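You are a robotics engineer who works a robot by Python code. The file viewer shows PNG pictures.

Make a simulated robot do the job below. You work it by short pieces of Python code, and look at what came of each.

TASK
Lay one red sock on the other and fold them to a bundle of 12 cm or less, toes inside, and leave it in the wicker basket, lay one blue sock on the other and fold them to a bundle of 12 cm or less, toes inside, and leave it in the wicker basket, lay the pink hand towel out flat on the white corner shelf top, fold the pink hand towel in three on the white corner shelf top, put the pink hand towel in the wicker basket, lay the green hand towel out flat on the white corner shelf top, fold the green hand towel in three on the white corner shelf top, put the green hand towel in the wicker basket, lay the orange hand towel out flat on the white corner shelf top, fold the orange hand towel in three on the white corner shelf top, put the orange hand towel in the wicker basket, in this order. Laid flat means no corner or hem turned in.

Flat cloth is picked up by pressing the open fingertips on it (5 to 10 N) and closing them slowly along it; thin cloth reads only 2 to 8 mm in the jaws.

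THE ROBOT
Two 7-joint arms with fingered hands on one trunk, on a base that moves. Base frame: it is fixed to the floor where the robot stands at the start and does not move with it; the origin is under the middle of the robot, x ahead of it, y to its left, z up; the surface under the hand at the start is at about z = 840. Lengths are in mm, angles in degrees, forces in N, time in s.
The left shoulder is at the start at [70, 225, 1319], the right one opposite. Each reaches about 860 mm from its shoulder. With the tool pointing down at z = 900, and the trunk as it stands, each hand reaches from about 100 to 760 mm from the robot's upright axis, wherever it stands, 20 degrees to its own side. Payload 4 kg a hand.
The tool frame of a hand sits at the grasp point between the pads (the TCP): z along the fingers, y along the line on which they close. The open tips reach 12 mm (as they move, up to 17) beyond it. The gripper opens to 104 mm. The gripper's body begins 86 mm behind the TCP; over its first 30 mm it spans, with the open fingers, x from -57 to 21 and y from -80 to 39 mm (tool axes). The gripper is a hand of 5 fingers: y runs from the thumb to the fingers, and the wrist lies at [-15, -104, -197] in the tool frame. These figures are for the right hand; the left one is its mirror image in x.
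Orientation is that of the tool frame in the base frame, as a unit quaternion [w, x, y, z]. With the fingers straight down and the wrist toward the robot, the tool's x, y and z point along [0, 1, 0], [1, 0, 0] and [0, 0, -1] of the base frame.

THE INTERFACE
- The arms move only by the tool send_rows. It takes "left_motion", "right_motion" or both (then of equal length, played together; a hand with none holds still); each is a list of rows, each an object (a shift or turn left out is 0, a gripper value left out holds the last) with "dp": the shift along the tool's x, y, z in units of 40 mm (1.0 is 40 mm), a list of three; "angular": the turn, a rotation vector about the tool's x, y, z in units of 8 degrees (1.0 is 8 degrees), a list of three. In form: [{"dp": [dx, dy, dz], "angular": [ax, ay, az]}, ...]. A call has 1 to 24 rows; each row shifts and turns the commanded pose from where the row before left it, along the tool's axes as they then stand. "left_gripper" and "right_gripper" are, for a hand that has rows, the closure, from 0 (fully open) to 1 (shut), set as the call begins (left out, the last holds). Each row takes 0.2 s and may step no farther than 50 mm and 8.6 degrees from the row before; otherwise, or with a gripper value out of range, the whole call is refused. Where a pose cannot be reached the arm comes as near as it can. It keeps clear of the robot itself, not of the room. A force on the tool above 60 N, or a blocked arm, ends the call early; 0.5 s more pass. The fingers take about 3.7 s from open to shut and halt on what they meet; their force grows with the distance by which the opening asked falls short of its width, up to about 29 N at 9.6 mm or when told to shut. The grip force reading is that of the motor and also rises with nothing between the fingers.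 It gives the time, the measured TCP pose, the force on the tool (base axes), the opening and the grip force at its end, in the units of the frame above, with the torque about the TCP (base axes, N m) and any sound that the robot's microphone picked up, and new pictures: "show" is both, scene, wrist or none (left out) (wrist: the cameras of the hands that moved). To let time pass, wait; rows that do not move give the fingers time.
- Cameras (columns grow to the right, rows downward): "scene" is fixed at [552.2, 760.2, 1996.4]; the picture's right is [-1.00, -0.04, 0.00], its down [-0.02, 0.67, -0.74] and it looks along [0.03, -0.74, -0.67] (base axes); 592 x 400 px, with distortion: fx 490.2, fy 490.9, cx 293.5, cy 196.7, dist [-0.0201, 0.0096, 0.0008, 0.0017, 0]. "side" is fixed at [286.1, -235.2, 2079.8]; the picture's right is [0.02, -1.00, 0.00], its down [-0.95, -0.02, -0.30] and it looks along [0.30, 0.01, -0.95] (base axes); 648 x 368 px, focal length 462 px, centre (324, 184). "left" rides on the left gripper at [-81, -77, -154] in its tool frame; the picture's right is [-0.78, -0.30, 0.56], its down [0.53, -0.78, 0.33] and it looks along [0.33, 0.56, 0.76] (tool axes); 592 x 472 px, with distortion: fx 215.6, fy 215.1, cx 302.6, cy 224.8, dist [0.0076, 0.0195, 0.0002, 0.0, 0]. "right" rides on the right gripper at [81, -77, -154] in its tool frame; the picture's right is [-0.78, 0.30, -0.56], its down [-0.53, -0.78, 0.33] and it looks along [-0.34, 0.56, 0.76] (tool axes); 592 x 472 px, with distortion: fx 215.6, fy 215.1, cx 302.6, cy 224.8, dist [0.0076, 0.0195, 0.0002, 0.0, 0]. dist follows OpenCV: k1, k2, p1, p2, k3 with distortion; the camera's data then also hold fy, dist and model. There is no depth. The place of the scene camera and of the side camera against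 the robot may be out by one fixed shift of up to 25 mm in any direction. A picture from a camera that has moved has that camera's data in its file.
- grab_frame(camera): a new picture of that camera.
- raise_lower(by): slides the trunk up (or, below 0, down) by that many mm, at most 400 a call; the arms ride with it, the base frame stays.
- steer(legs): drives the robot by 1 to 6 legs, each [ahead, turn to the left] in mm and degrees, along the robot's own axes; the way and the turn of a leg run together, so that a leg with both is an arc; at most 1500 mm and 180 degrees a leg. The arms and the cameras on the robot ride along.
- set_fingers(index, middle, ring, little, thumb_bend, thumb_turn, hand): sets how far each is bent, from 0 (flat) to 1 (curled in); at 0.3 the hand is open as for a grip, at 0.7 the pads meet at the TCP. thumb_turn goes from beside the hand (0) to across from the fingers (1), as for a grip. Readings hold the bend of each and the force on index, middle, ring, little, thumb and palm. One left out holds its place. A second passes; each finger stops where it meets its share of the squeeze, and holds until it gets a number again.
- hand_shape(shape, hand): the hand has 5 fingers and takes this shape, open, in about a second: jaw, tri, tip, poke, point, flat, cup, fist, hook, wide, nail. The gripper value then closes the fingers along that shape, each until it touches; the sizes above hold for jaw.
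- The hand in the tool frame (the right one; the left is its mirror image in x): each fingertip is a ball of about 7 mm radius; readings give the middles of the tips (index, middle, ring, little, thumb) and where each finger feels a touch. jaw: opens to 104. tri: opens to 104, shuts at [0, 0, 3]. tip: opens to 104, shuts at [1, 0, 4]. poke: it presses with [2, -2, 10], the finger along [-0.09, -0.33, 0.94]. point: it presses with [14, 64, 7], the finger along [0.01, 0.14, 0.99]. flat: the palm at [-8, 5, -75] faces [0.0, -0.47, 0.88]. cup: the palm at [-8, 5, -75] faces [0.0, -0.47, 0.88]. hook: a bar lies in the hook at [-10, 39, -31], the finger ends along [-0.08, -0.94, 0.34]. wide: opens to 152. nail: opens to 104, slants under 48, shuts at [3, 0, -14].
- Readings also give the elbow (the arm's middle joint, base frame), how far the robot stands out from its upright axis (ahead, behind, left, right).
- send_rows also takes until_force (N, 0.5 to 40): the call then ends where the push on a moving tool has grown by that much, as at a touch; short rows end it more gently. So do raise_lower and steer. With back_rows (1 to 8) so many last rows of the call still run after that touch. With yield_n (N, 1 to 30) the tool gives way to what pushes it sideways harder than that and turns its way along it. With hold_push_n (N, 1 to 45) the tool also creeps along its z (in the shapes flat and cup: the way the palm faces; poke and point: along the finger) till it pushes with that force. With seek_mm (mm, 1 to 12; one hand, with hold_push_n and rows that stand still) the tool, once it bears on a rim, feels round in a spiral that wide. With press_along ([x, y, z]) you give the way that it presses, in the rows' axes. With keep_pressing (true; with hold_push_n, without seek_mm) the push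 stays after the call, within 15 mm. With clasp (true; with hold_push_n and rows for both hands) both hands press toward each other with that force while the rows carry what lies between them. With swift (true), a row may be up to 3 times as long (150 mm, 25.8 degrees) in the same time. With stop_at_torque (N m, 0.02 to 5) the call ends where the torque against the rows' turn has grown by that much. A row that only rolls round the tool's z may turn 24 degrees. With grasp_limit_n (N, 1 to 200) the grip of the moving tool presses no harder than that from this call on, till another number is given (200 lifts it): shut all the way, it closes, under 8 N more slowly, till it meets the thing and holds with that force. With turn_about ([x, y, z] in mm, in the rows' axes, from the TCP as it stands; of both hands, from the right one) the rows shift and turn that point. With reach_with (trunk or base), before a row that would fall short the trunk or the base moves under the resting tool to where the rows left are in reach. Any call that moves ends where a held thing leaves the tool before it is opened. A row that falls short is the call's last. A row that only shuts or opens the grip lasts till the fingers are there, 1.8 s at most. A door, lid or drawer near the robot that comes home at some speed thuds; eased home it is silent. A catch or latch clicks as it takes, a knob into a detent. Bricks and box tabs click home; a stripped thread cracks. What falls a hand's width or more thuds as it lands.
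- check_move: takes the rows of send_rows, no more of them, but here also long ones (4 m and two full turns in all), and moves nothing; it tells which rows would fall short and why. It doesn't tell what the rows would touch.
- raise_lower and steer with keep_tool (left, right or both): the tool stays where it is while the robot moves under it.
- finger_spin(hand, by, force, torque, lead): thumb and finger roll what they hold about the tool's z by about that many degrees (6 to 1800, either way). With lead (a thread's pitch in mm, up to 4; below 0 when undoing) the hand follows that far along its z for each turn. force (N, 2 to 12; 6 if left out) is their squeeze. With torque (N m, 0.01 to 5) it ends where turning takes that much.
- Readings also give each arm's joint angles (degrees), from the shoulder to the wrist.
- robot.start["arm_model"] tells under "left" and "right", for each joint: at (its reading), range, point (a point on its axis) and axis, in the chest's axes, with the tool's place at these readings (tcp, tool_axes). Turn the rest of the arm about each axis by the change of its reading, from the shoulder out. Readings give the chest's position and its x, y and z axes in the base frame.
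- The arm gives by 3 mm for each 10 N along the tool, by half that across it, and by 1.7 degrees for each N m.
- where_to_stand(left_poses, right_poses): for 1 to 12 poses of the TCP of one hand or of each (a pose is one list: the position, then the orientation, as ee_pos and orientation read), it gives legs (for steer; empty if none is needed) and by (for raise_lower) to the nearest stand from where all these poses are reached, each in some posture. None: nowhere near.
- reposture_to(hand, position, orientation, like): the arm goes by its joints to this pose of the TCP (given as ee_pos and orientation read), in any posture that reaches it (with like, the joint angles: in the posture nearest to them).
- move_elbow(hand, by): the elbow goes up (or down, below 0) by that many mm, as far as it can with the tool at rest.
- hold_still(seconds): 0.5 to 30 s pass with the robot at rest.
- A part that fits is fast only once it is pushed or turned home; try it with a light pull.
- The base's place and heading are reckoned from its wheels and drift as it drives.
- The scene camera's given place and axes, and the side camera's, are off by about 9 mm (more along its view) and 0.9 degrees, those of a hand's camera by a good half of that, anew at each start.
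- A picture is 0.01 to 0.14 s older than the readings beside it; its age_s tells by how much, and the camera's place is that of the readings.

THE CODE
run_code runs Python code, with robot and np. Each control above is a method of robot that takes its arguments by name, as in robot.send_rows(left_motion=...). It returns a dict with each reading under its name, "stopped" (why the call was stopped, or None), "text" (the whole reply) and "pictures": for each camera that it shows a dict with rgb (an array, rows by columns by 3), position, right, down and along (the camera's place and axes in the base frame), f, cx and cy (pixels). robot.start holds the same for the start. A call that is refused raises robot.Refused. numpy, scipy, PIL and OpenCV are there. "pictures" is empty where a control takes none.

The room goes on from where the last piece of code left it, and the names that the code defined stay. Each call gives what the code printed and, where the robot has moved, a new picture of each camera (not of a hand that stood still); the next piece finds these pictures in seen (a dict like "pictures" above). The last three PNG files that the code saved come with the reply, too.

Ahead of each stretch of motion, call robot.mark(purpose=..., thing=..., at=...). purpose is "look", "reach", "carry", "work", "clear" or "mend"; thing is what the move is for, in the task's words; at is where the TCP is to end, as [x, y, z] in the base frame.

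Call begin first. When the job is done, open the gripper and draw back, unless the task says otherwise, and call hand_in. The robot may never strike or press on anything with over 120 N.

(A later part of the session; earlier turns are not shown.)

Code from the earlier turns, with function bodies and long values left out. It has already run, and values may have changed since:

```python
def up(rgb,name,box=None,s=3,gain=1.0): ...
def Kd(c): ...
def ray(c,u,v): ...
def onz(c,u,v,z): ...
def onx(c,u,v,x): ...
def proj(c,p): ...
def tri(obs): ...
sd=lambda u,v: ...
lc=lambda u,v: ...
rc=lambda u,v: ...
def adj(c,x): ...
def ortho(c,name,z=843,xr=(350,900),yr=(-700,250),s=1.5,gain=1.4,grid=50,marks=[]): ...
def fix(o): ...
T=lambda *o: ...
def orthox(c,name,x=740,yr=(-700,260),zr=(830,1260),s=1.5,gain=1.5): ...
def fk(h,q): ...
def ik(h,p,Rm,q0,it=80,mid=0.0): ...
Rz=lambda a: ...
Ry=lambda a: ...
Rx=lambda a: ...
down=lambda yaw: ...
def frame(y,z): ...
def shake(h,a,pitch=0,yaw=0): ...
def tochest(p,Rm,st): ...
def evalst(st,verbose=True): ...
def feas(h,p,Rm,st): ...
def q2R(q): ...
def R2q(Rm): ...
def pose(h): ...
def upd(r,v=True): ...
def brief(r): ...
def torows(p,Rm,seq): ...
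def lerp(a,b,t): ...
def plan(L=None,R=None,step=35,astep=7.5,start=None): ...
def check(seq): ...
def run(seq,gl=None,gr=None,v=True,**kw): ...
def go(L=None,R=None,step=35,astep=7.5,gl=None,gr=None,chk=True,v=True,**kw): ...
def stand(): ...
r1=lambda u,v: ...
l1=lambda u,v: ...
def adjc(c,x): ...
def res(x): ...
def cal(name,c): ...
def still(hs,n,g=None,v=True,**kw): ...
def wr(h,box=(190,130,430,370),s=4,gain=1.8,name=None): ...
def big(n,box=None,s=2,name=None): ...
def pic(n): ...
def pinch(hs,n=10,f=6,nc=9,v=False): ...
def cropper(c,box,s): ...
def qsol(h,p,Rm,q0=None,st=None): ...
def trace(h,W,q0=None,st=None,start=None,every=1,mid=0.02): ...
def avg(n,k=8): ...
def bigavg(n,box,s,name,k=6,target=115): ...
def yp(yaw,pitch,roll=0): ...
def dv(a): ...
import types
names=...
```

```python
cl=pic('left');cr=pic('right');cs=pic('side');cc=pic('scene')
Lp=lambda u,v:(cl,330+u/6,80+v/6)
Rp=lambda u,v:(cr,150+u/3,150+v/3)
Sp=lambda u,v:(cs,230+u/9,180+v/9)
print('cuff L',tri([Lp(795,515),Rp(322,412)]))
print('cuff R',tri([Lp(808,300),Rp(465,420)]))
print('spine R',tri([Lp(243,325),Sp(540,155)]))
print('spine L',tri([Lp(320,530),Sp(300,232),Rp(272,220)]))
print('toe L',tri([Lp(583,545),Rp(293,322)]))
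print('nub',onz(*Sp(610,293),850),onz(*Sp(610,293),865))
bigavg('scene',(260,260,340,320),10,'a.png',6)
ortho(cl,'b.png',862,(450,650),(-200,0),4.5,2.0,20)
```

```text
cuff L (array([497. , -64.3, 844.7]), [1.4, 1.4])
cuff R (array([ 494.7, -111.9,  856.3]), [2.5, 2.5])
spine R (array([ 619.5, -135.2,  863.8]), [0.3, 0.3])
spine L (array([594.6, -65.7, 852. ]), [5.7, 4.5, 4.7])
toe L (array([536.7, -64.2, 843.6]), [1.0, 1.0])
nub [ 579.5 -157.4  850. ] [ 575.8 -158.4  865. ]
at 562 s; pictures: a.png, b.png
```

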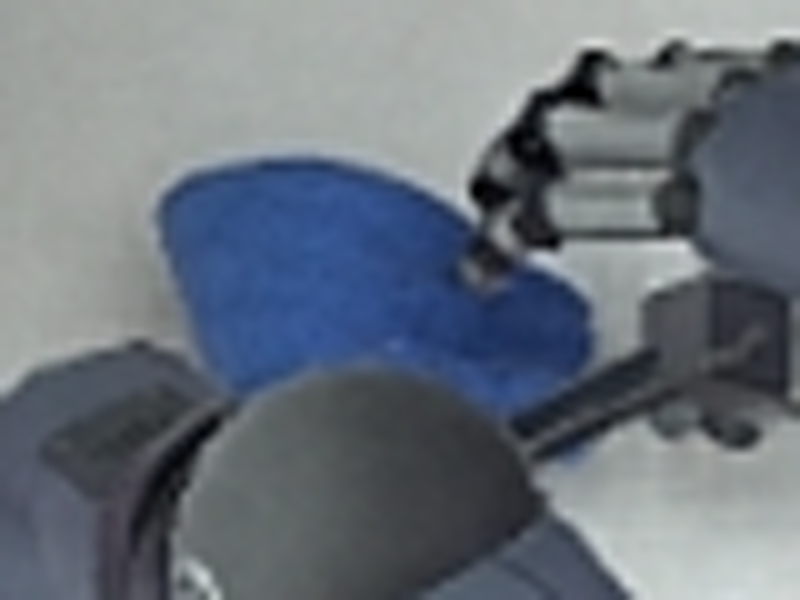

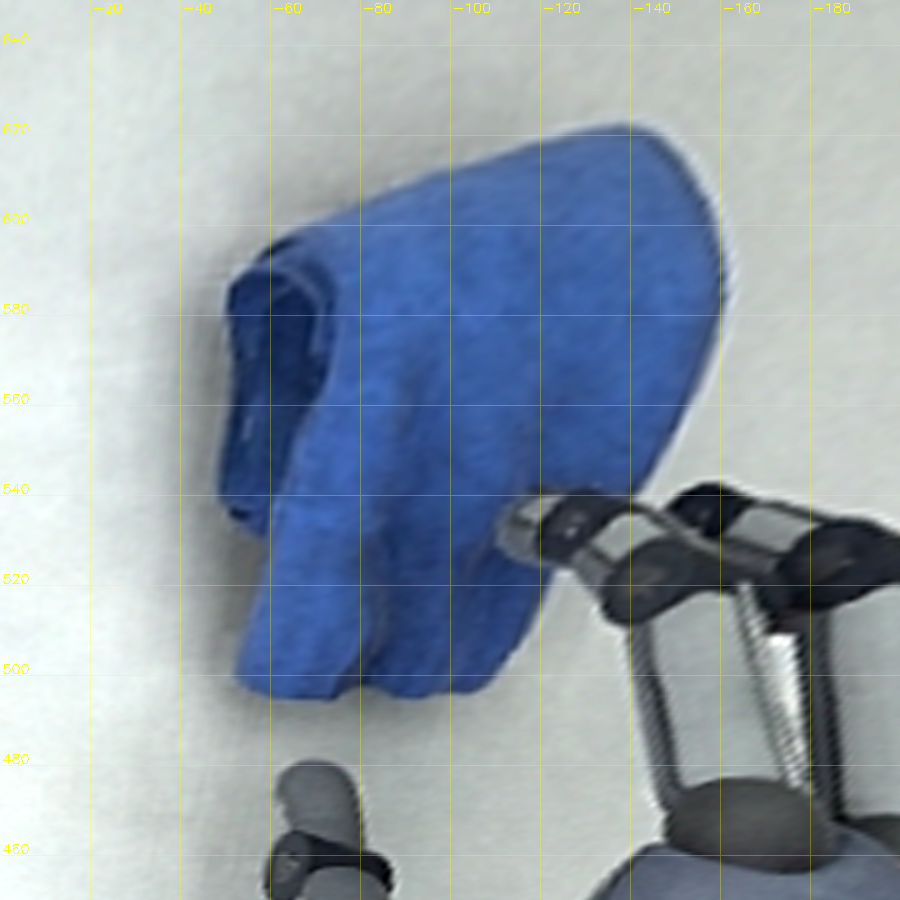

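```python
robot.mark(purpose='reach',thing='blue sock bundle',at=[537,-94,866])
go(R=[((520,-88,895),yp(-13,-29)),((531,-93,882),yp(-10,-25))],step=12,gr=0.46,v=False)
pinch(['right'],n=7,f=4,nc=11)
print(pose('right')[0])
bigavg('left',(330,80,510,230),6,'b.png',3)
bigavg('right',(150,150,430,430),3,'a.png',3)
```

```text
check: every row is in reach
pressed [([537.7, -94.5, 867.7], [-1.6, -0.5, 3.2])]
shut [([6.8, 4.3, 4.9], [-9.5, 4.7, 5.9], [1.1, -11.5, 3.9])]
[540.3 -95.6 861.7]
at 575 s; pictures: scene, right, side, b.png, a.png
```

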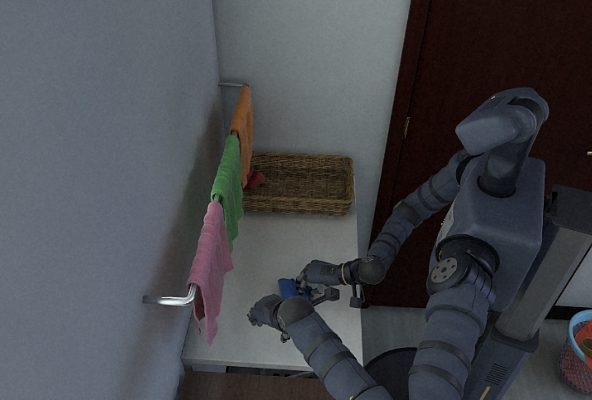

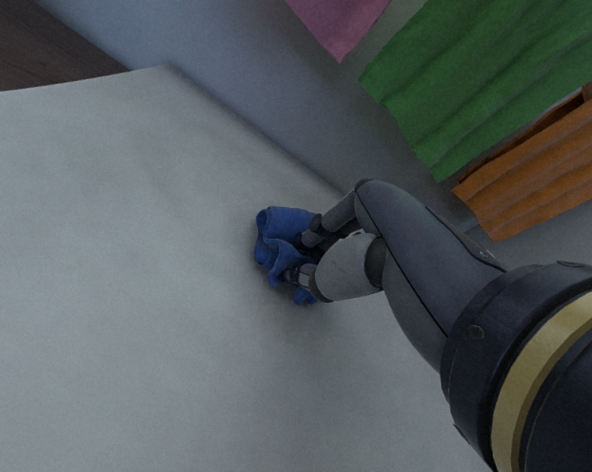

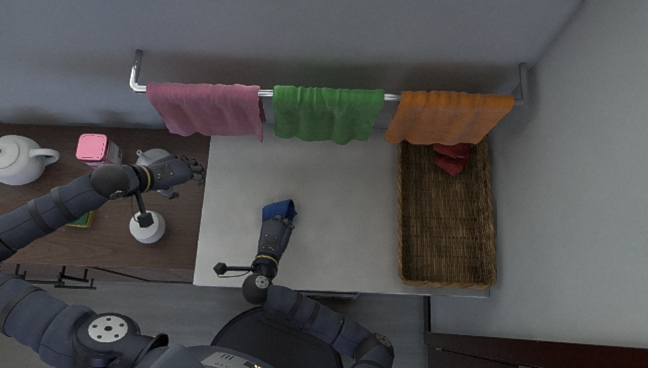

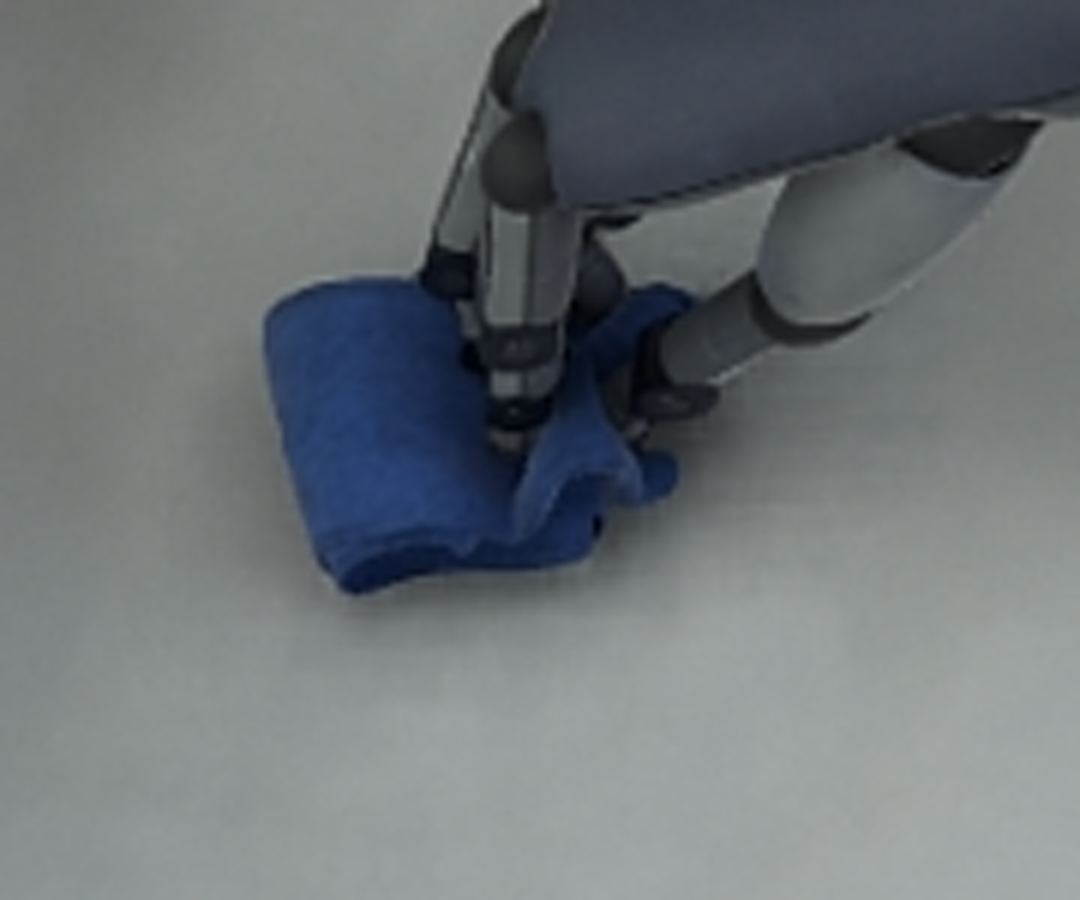

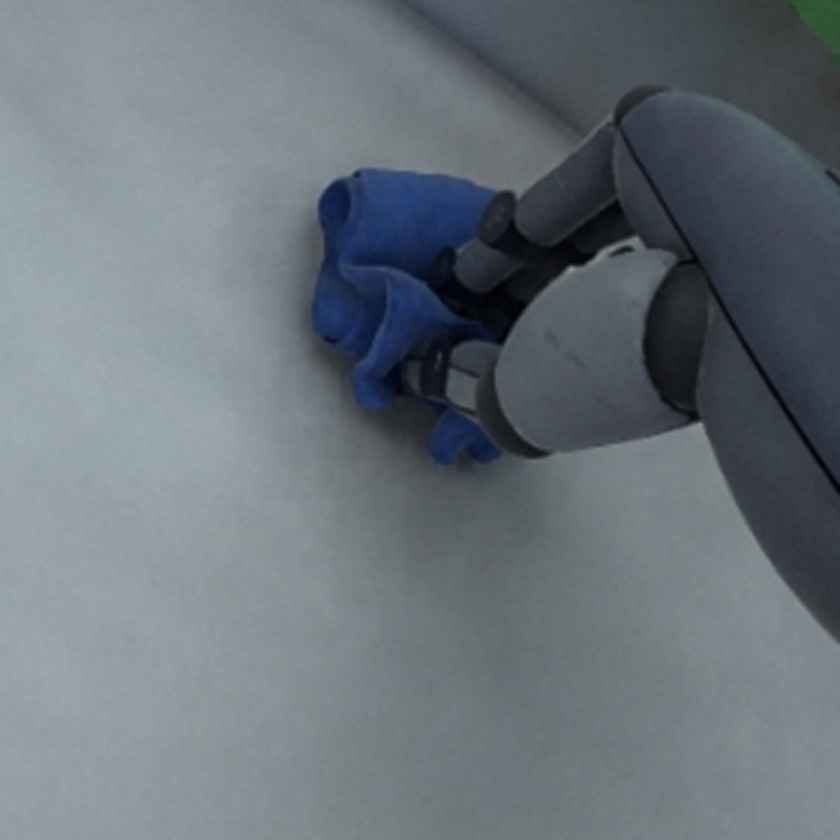

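```python
robot.mark(purpose='carry',thing='blue sock bundle',at=[650,-490,876])
p,Rm=pose('right')
go(R=[(p+[6,-1,24],Rm)],step=8,gr=1.0)
bigavg('left',(330,80,510,230),6,'b.png',3)
bigavg('right',(190,150,390,350),4.5,'a.png',3)
```

```text
check: every row is in reach
t 577.5 stopped: None | base [90.2, -46.1, -19.6] chest z 1230.8
  left [ 600.   110.9 1000.2] z [-0.0, -0.0, -1.0] y [0.57, -0.82, -0.0] F [2.4, 0.4, -0.7] gap 47.4 gF 0.0 ff [0.0, 0.0, 0.0, 0.0, 0.0, 0.1]
     q [39.4, 89.8, -46.1, 126.1, 85.4, -47.6, 1.0] elb [363.0, 450.0, 1228.0]
  right [546.4 -96.  885.2] z [0.41, -0.08, -0.91] y [0.89, -0.16, 0.42] F [-1.5, -1.4, -0.3] gap 0.0 gF 29.0 ff [0.0, 0.0, 0.1, 0.0, 0.0, 0.1]
     q [29.6, 6.2, -76.9, 108.5, -27.1, -86.1, 68.1] elb [235.0, -350.0, 946.0]
   ["right joints allow a turn about the tool's z of: [30.0, -220.0]"]
at 578 s; pictures: scene, right, side, b.png, a.png
```

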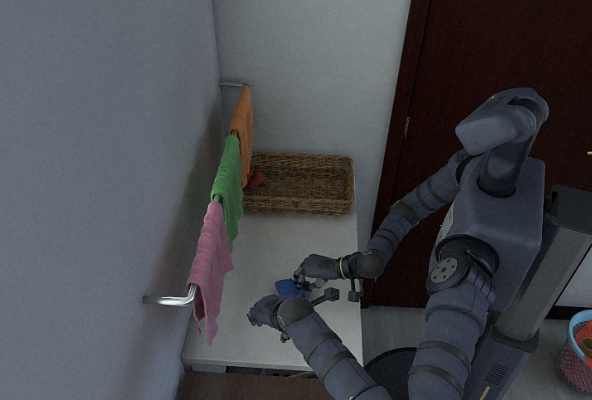

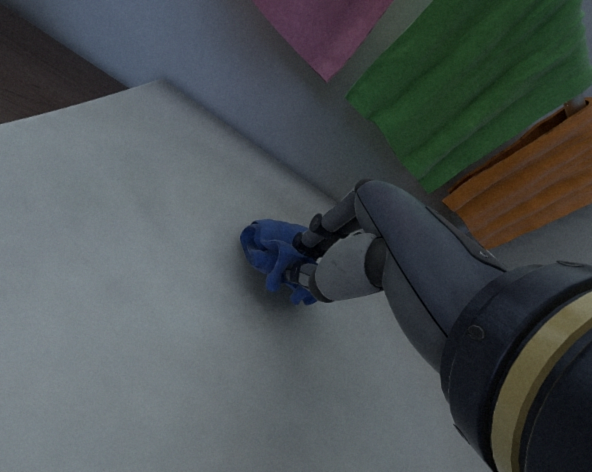

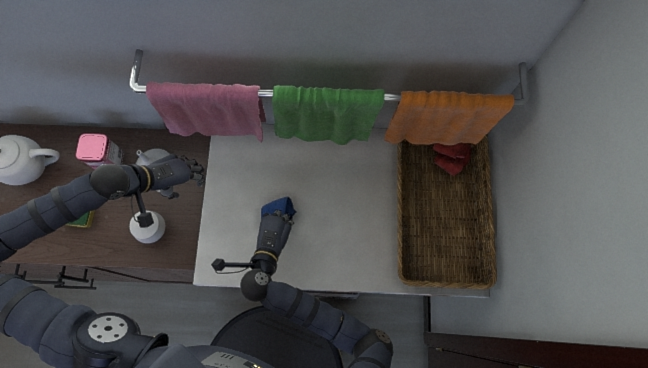

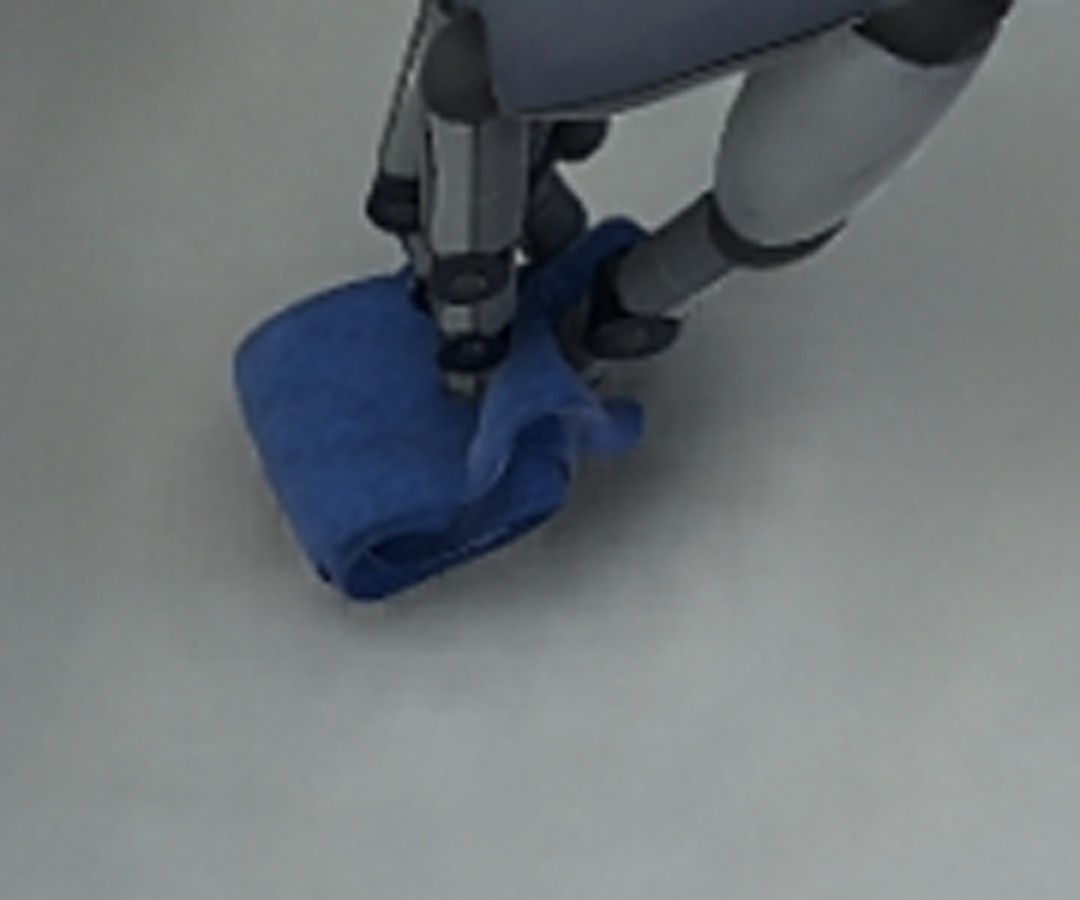

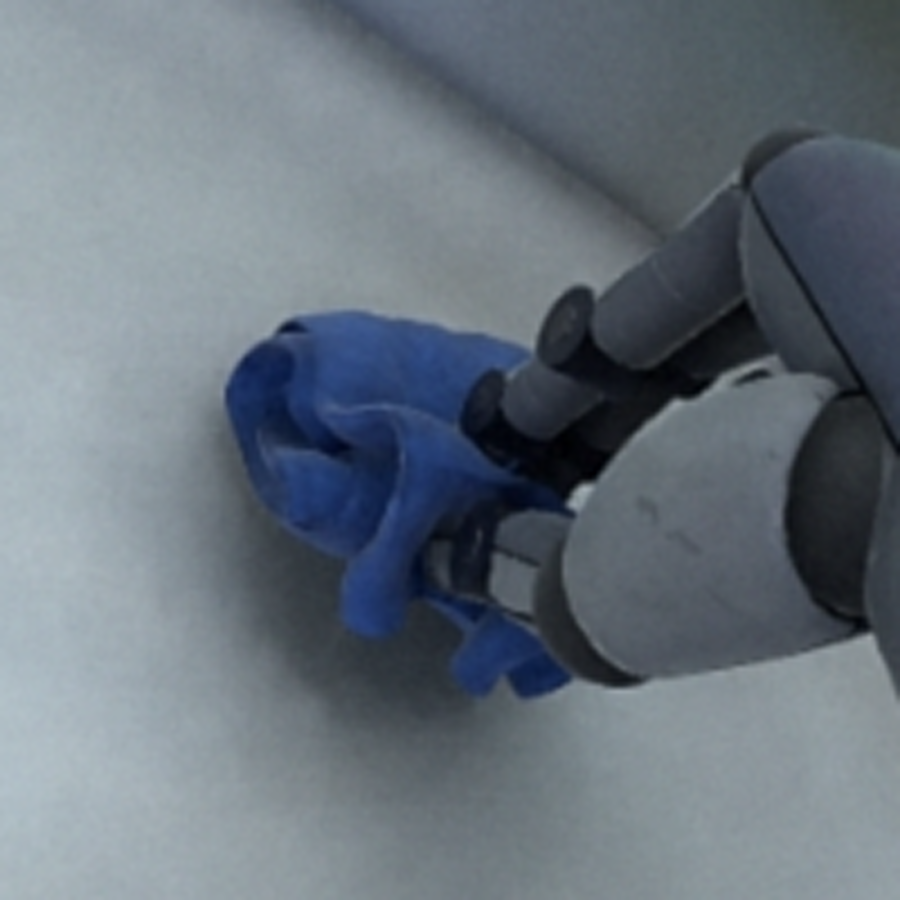

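```python
Wc=[((570,-105,950),yp(-10,-22)),((580,-200,1000),yp(-10,-20)),((585,-350,1030),yp(-10,-18)),((590,-470,1030),yp(-10,-15)),((592,-492,985),yp(-10,-12)),((598,-493,935),yp(-10,-8)),((622,-494,912),yp(-10,5)),((645,-496,878),yp(-10,20))]
trace('right',Wc)
trace('right',Wc[-1:]+[((620,-494,950),yp(-10,5)),((530,-486,945),yp(-10,-15)),((528,-486,868),yp(-10,-20)),((680,-492,866),yp(-10,-27))])
```

```text
[ 570 -105  950] [ 27  -2 -62 111 -24 -89  50] err 0 elb [ 240 -309  942] wr [ 400  -90 1094] cam [ 457   -3 1064]
[ 580 -200 1000] [ 32   7 -49 120  -8 -92  41] err 0 elb [ 249 -368  960] wr [ 415 -186 1150] cam [ 471  -99 1118]
[ 585 -350 1030] [ 39  29 -37 121  18 -85  38] err 0 elb [ 216 -488 1012] wr [ 425 -337 1185] cam [ 480 -249 1153]
[ 590 -470 1030] [ 44  46 -35 110  38 -70  32] err 0 elb [ 170 -556 1071] wr [ 438 -458 1193] cam [ 492 -370 1159]
[ 592 -492  985] [ 44  49 -41 104  40 -63  32] err 0 elb [ 159 -564 1079] wr [ 449 -482 1156] cam [ 500 -394 1120]
[ 598 -493  935] [ 44  47 -46  98  40 -60  31] err 0 elb [ 168 -558 1072] wr [ 467 -485 1116] cam [ 516 -396 1077]
[ 622 -494  912] [ 55  39 -53  81  49 -68  23] err 0 elb [ 228 -539 1086] wr [ 534 -494 1117] cam [ 574 -403 1072]
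[ 645 -496  878] [ 64  25 -59  52  57 -74  11] err 0 elb [ 302 -494 1107] wr [ 613 -506 1099] cam [ 640 -413 1049]
[ 645 -496  878] [ 62  24 -52  52  52 -76  10] err 0 elb [ 302 -487 1096] wr [ 613 -506 1099] cam [ 640 -413 1049]
[ 620 -494  950] [ 58  40 -53  83  52 -72  24] err 0 elb [ 230 -547 1104] wr [ 532 -494 1155] cam [ 572 -403 1110]
[ 530 -486  945] [ 36  62 -48 116  32 -51  46] err 0 elb [  88 -587 1104] wr [ 378 -474 1108] cam [ 432 -386 1074]
[ 528 -486  868] [ 22  57 -45 110  13 -39  53] err 0 elb [  69 -564 1061] wr [ 363 -472 1018] cam [ 419 -385  986]
[ 680 -492  866] [ 38  35 -47  80  13 -30  41] err 0 elb [ 190 -511 1019] wr [ 498 -475  994] cam [ 558 -388  968]
at 578 s; pictures: none, as the robot has not moved
```

```python
Wc=[((570,-105,950),yp(-10,-22)),((585,-200,1000),yp(-10,-20)),((595,-350,1030),yp(-10,-18)),((602,-470,1028),yp(-10,-15)),((604,-492,990),yp(-10,-12)),((606,-493,950),yp(-10,-8))]
go(R=Wc,step=[20,32,38,32,22,16],gr=1.0)
bigavg('right',(150,130,450,430),3,'a.png',3)
bigavg('scene',(220,130,380,250),6,'b.png',4)
bigavg('left',(300,20,520,180),4.5,'c.png',4)
```

```text
check: every row is in reach
t 582.6 stopped: None | base [90.2, -46.1, -19.6] chest z 1230.1
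  left [ 600.   110.6 1000.2] z [-0.0, -0.0, -1.0] y [0.57, -0.82, -0.0] F [1.6, 1.2, -0.6] gap 47.4 gF 0.0 ff [0.0, 0.1, 0.1, 0.0, 0.0, 0.0]
     q [39.5, 89.8, -46.0, 126.1, 85.5, -47.7, 1.0] elb [363.0, 450.0, 1227.0]
  right [ 605.6 -493.1  948.8] z [0.14, -0.03, -0.99] y [0.97, -0.17, 0.14] F [-2.9, -1.5, 0.8] gap 0.0 gF 28.8 ff [0.0, 0.0, 0.1, 0.0, 0.0, 0.0]
     q [40.0, 41.8, -35.3, 97.4, 37.9, -65.7, 24.3] elb [178.0, -536.0, 1046.0]
   ["right joints allow a turn about the tool's z of: [180.0, -140.0]"]
at 583 s; pictures: scene, right, side, a.png, b.png, c.png
```

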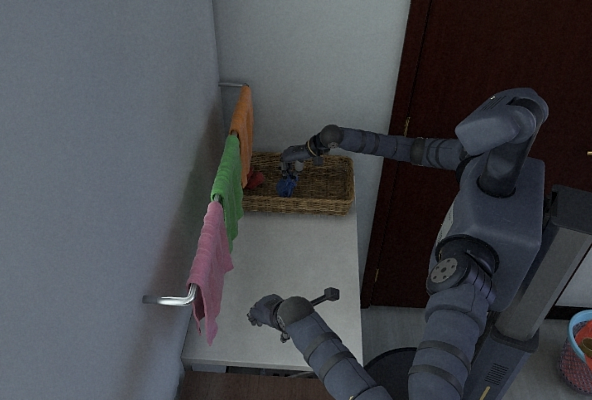

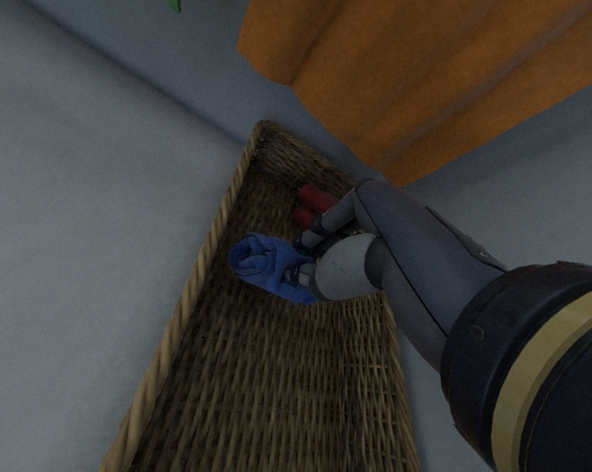

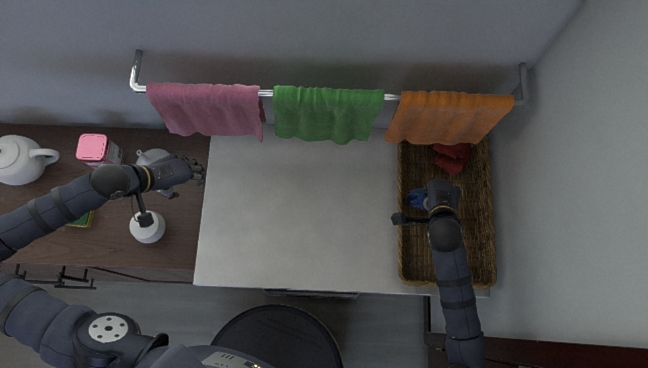

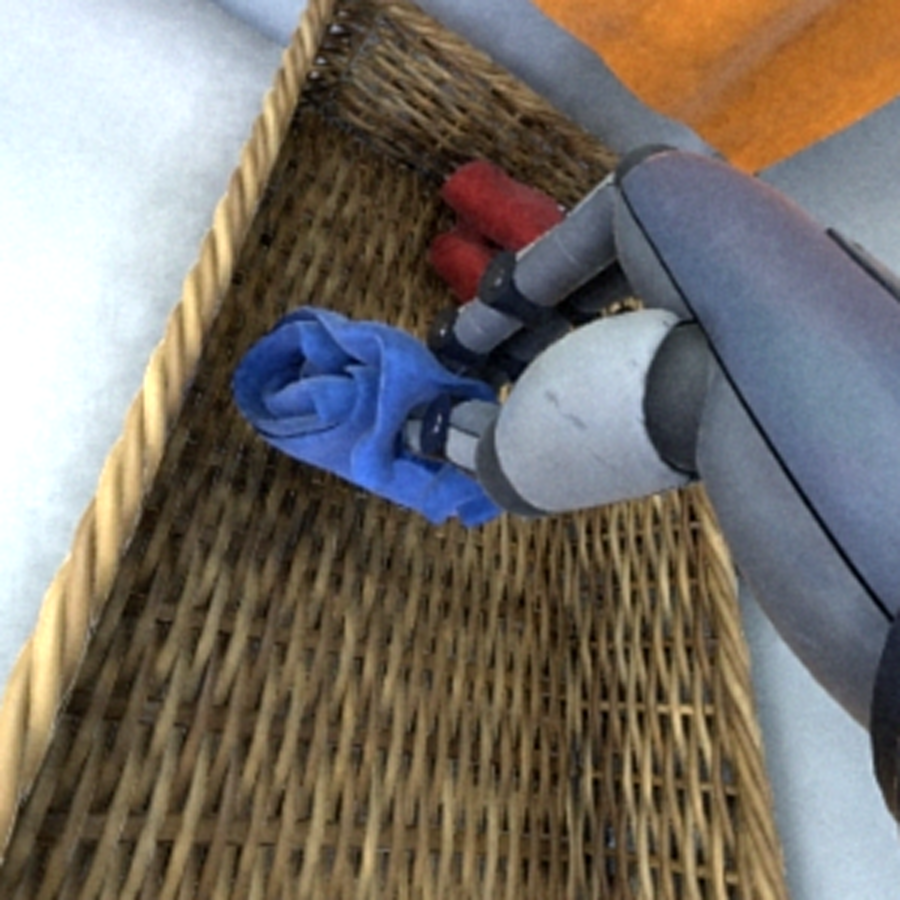

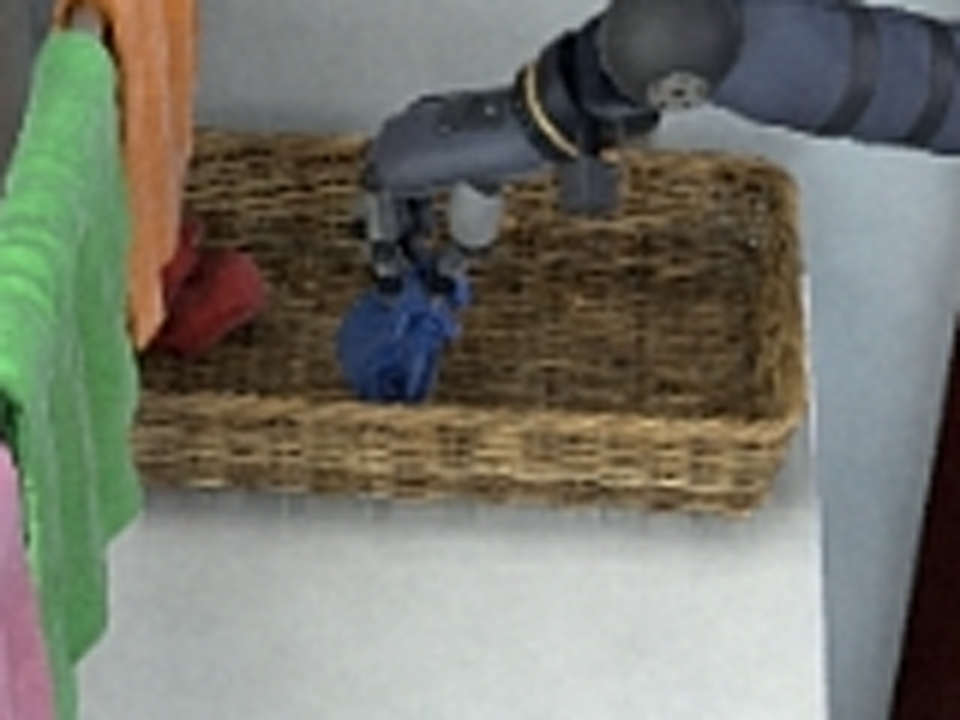

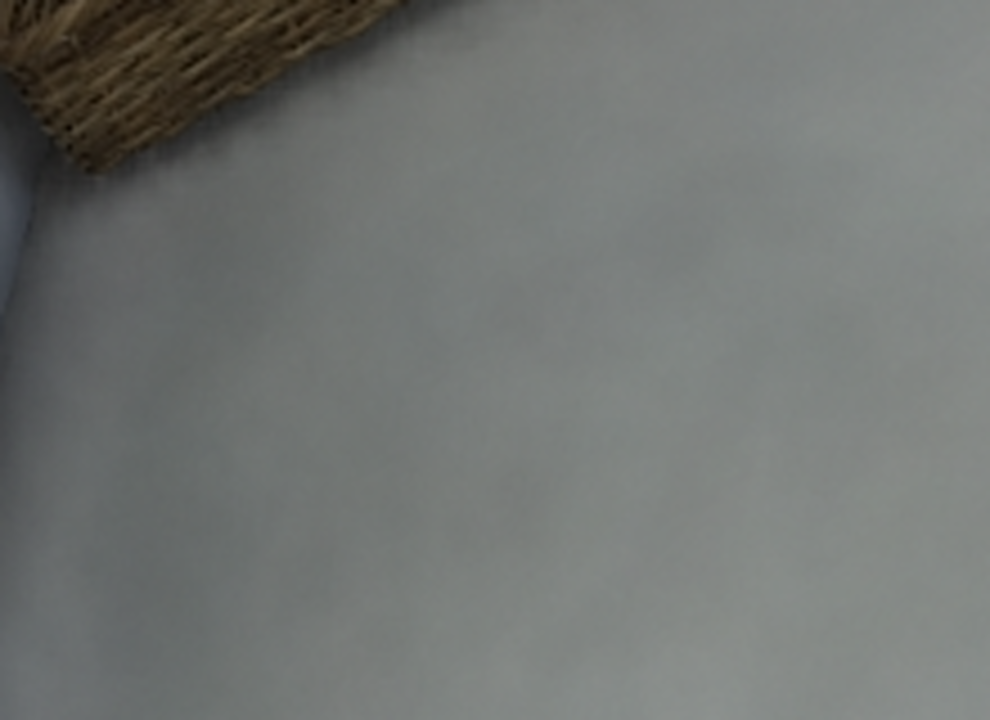

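```python
cr=pic('right');cs=pic('side');cc=pic('scene')
bigavg('side',(390,130,500,230),9,'a.png',6)
print(tri([(cr,150+240/3,130+385/3),(cc,220+385/6,130+398/6)]))
print(tri([(cr,150+305/3,130+310/3),(cc,220+350/6,130+380/6)]))
bigavg('scene',(265,165,310,205),20,'b.png',8)
```

```text
(array([ 611.3, -451.6,  901. ]), [4.7, 4.7])
(array([ 635. , -460.2,  909.9]), [0.2, 0.2])
at 583 s; pictures: a.png, b.png
```

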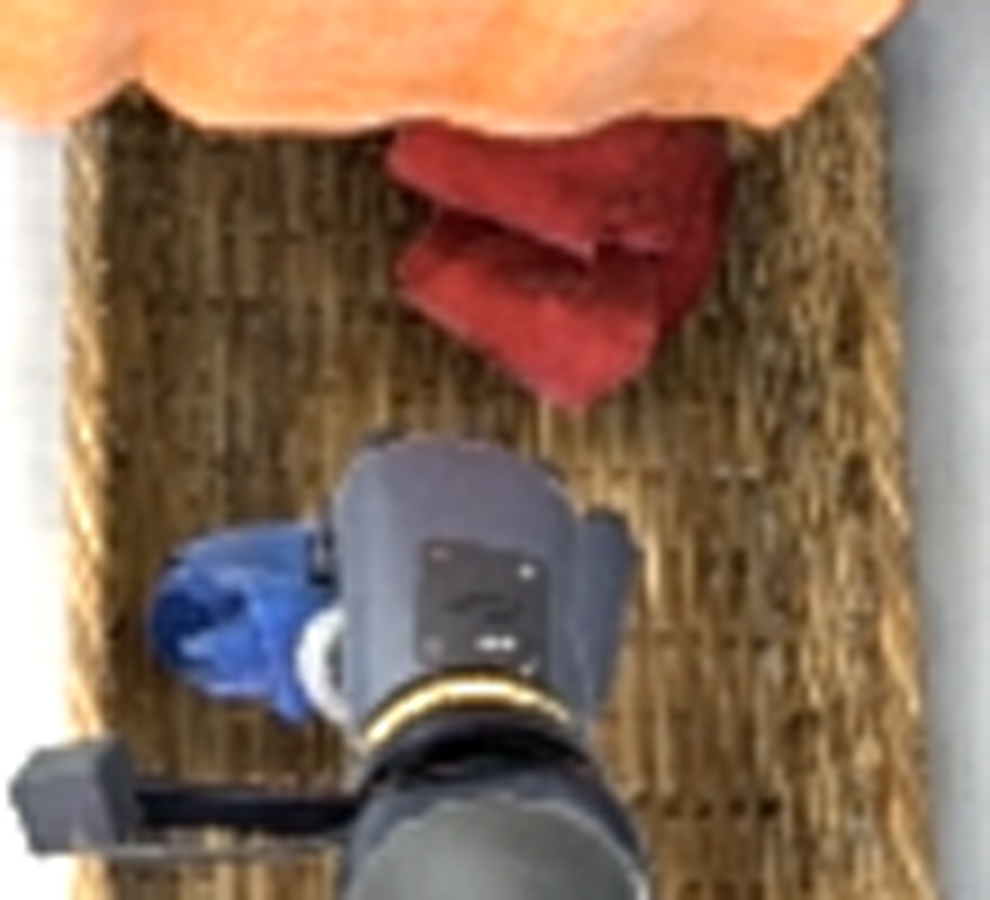

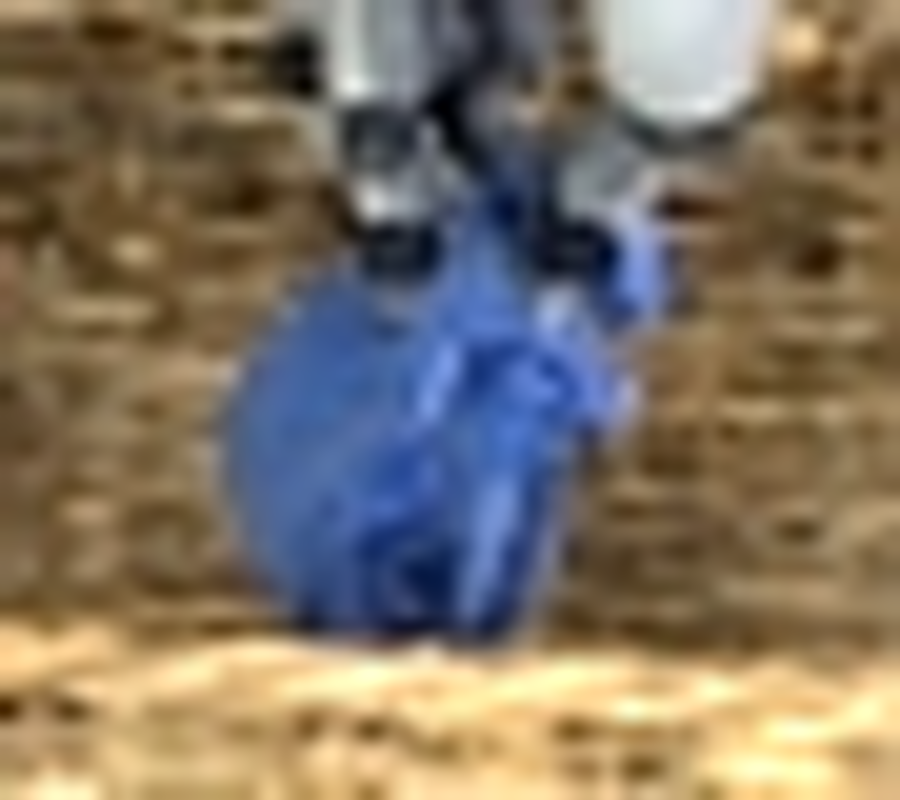

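```python
Wc=[((596,-494,936),yp(-10,14)),((604,-495,920),yp(-10,20)),((630,-496,903),yp(-10,25)),((654,-497,879),yp(-10,27))]
go(R=Wc,step=[14,9,10,10],gr=1.0)
bigavg('right',(150,130,450,430),3,'a.png',3)
bigavg('scene',(250,160,320,215),14,'b.png',6)
```

```text
check: every row is in reach
t 585.7 stopped: None | base [90.2, -46.1, -19.6] chest z 1230.1
  left [ 599.9  111.  1000.2] z [-0.0, -0.0, -1.0] y [0.57, -0.82, 0.0] F [-0.3, 0.1, 0.4] gap 47.4 gF 0.0 ff [0.0, 0.2, 0.0, 0.0, 0.0, 0.0]
     q [39.5, 89.8, -46.0, 126.1, 85.5, -47.7, 1.0] elb [363.0, 450.0, 1227.0]
  right [ 653.8 -496.5  879.5] z [-0.45, 0.08, -0.89] y [0.88, -0.15, -0.45] F [-3.9, -2.3, 0.5] gap 0.0 gF 28.7 ff [0.0, 0.0, 0.0, 0.0, 0.0, 0.0]
     q [66.9, 14.8, -45.8, 33.7, 47.0, -80.0, 0.4] elb [344.0, -446.0, 1116.0]
   ["right joints allow a turn about the tool's z of: [50.0, -10.0]"]
at 586 s; pictures: scene, right, side, a.png, b.png
```

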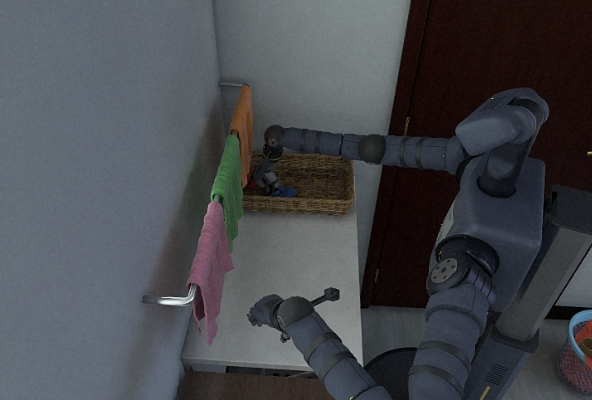

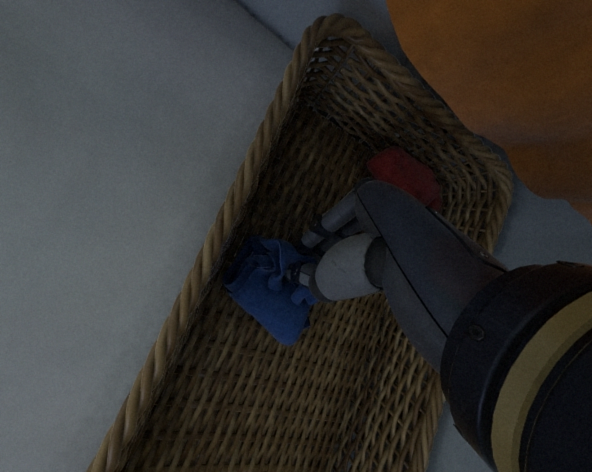

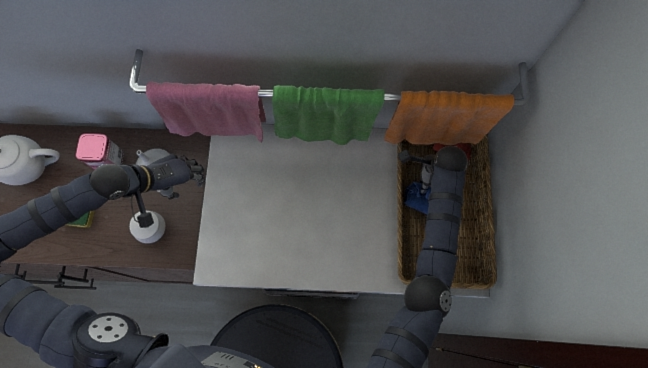

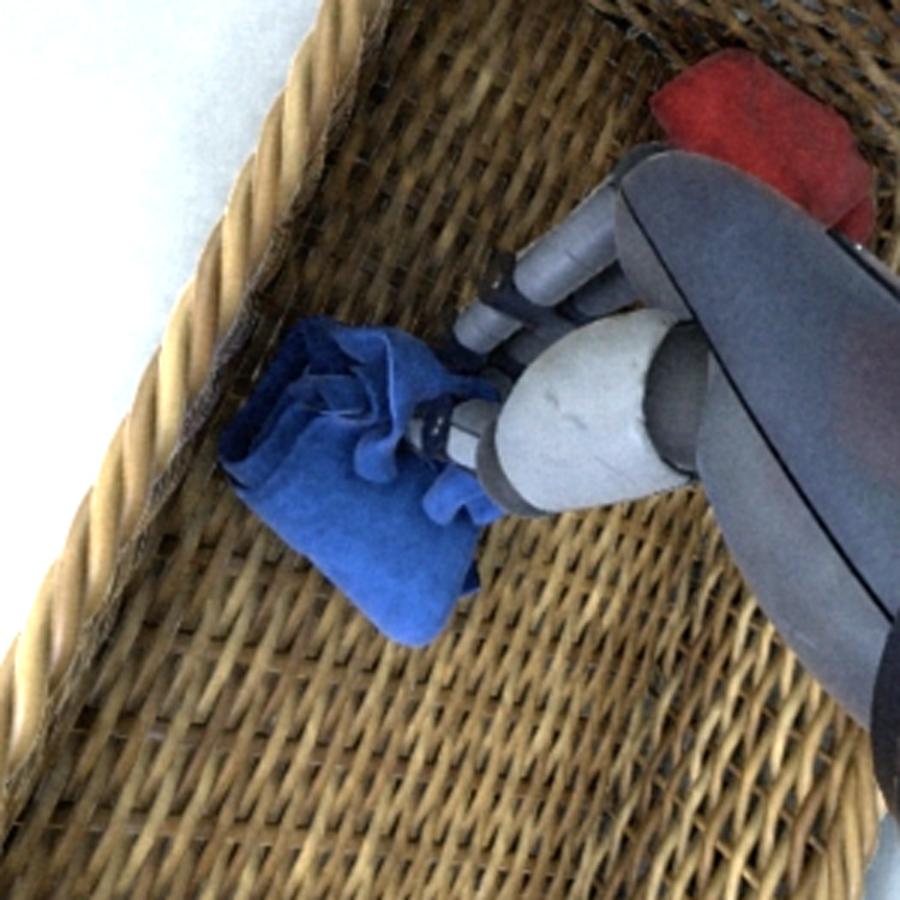

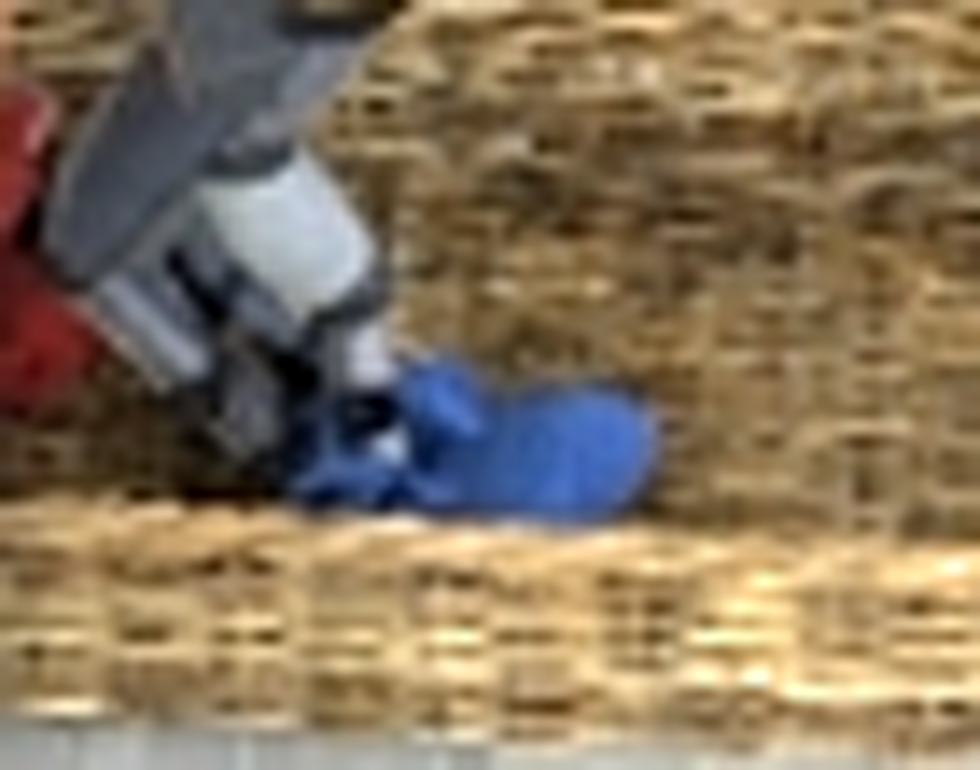

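```python
robot.mark(purpose='clear',thing='blue sock bundle',at=[600,-492,940])
go(R=[((656,-497,873),yp(-10,27))],step=6,gr=1.0,v=False)
still(['right'],5,0.72,v=False)
go(R=[((655,-497,905),yp(-10,20)),((625,-494,940),yp(-10,4))],step=[10,16],gr=0.72)
bigavg('right',(150,130,450,430),3,'a.png',3)
bigavg('scene',(250,160,320,215),14,'b.png',6)
```

```text
check: every row is in reach
check: every row is in reach
t 591.2 stopped: None | base [90.2, -46.1, -19.6] chest z 1230.4
  left [ 599.7  110.6 1000.4] z [-0.0, -0.0, -1.0] y [0.57, -0.82, -0.0] F [1.2, 0.4, 1.1] gap 47.4 gF 0.0 ff [0.0, 0.0, 0.0, 0.0, 0.0, 0.0]
     q [39.4, 89.8, -46.1, 126.1, 85.5, -47.7, 1.0] elb [363.0, 450.0, 1227.0]
  right [ 624.5 -493.8  939.6] z [-0.07, 0.01, -1.0] y [0.98, -0.17, -0.07] F [-1.9, -2.1, -1.1] gap 28.1 gF 0.0 ff [0.0, 0.0, 0.0, 0.1, 0.1, 0.1]
     q [50.8, 35.3, -40.7, 83.0, 44.0, -75.2, 18.8] elb [234.0, -523.0, 1067.0]
   ["right joints allow a turn about the tool's z of: [120.0, -80.0]"]
at 591 s; pictures: scene, right, side, a.png, b.png
```

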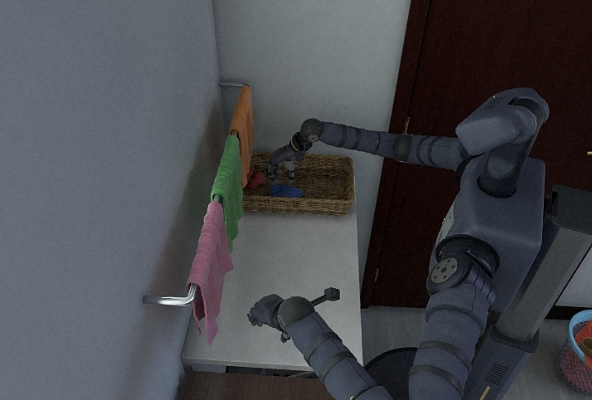

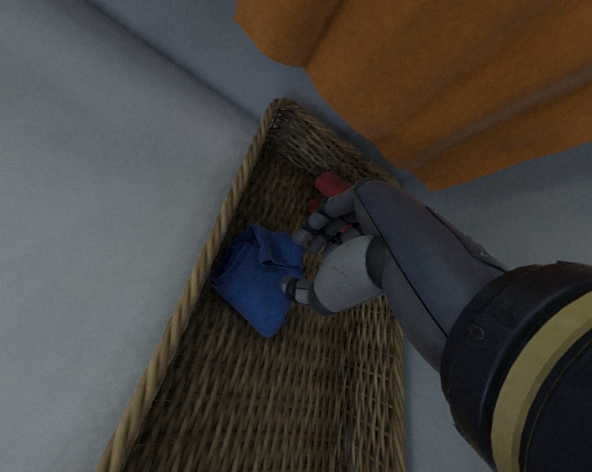

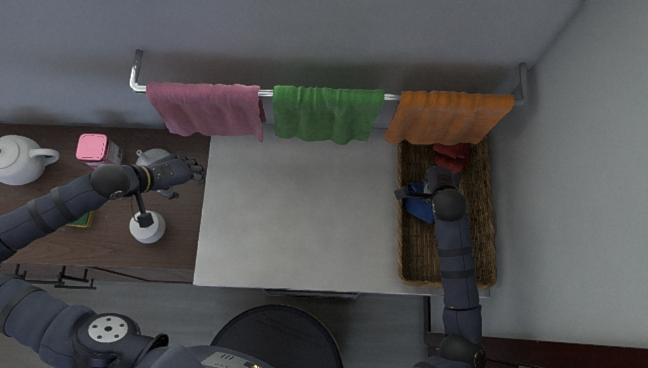

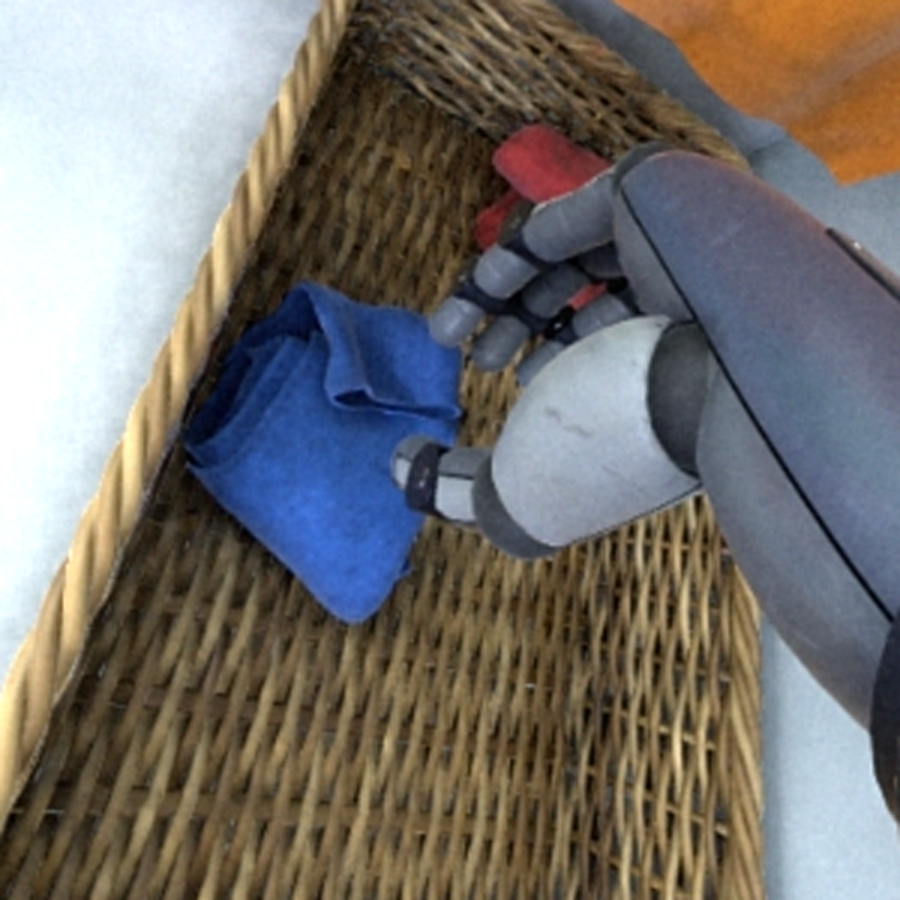

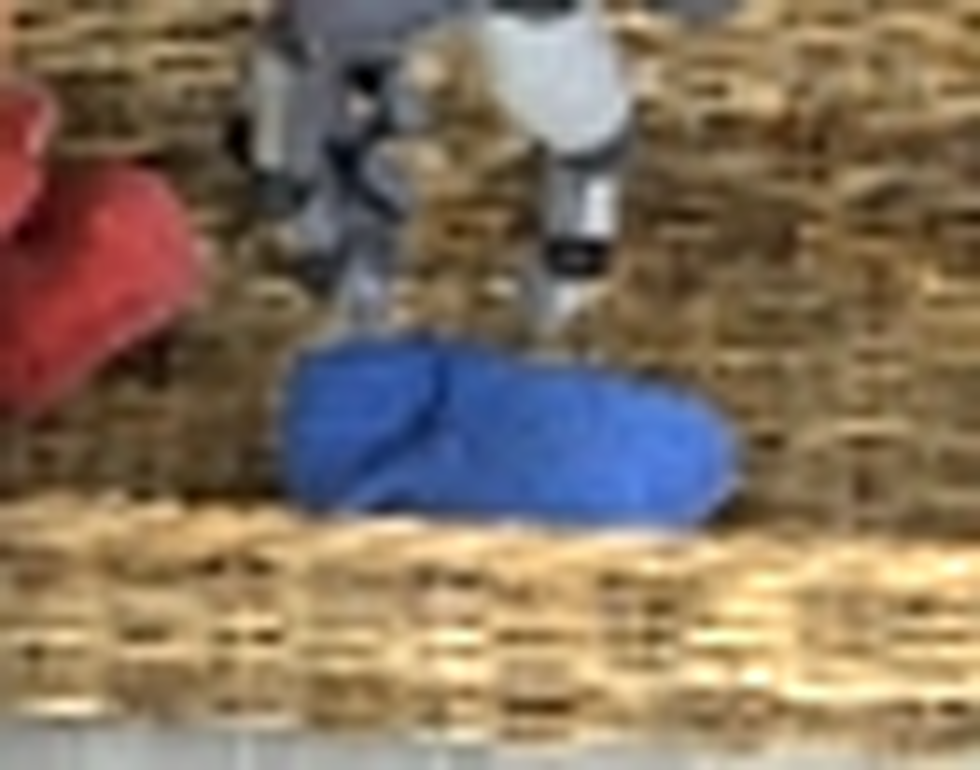

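```python
cr=pic('right');cr['rgb']=avg('right',6).astype(np.uint8)
ortho(cr,'a.png',868,(520,820),(-660,-420),3.2,3.2,20)
cs=pic('side');cs['rgb']=avg('side',6).astype(np.uint8)
ortho(cs,'b.png',868,(520,820),(-660,-420),3.2,2.2,20)
```

```text
at 591 s; pictures: a.png, b.png
```

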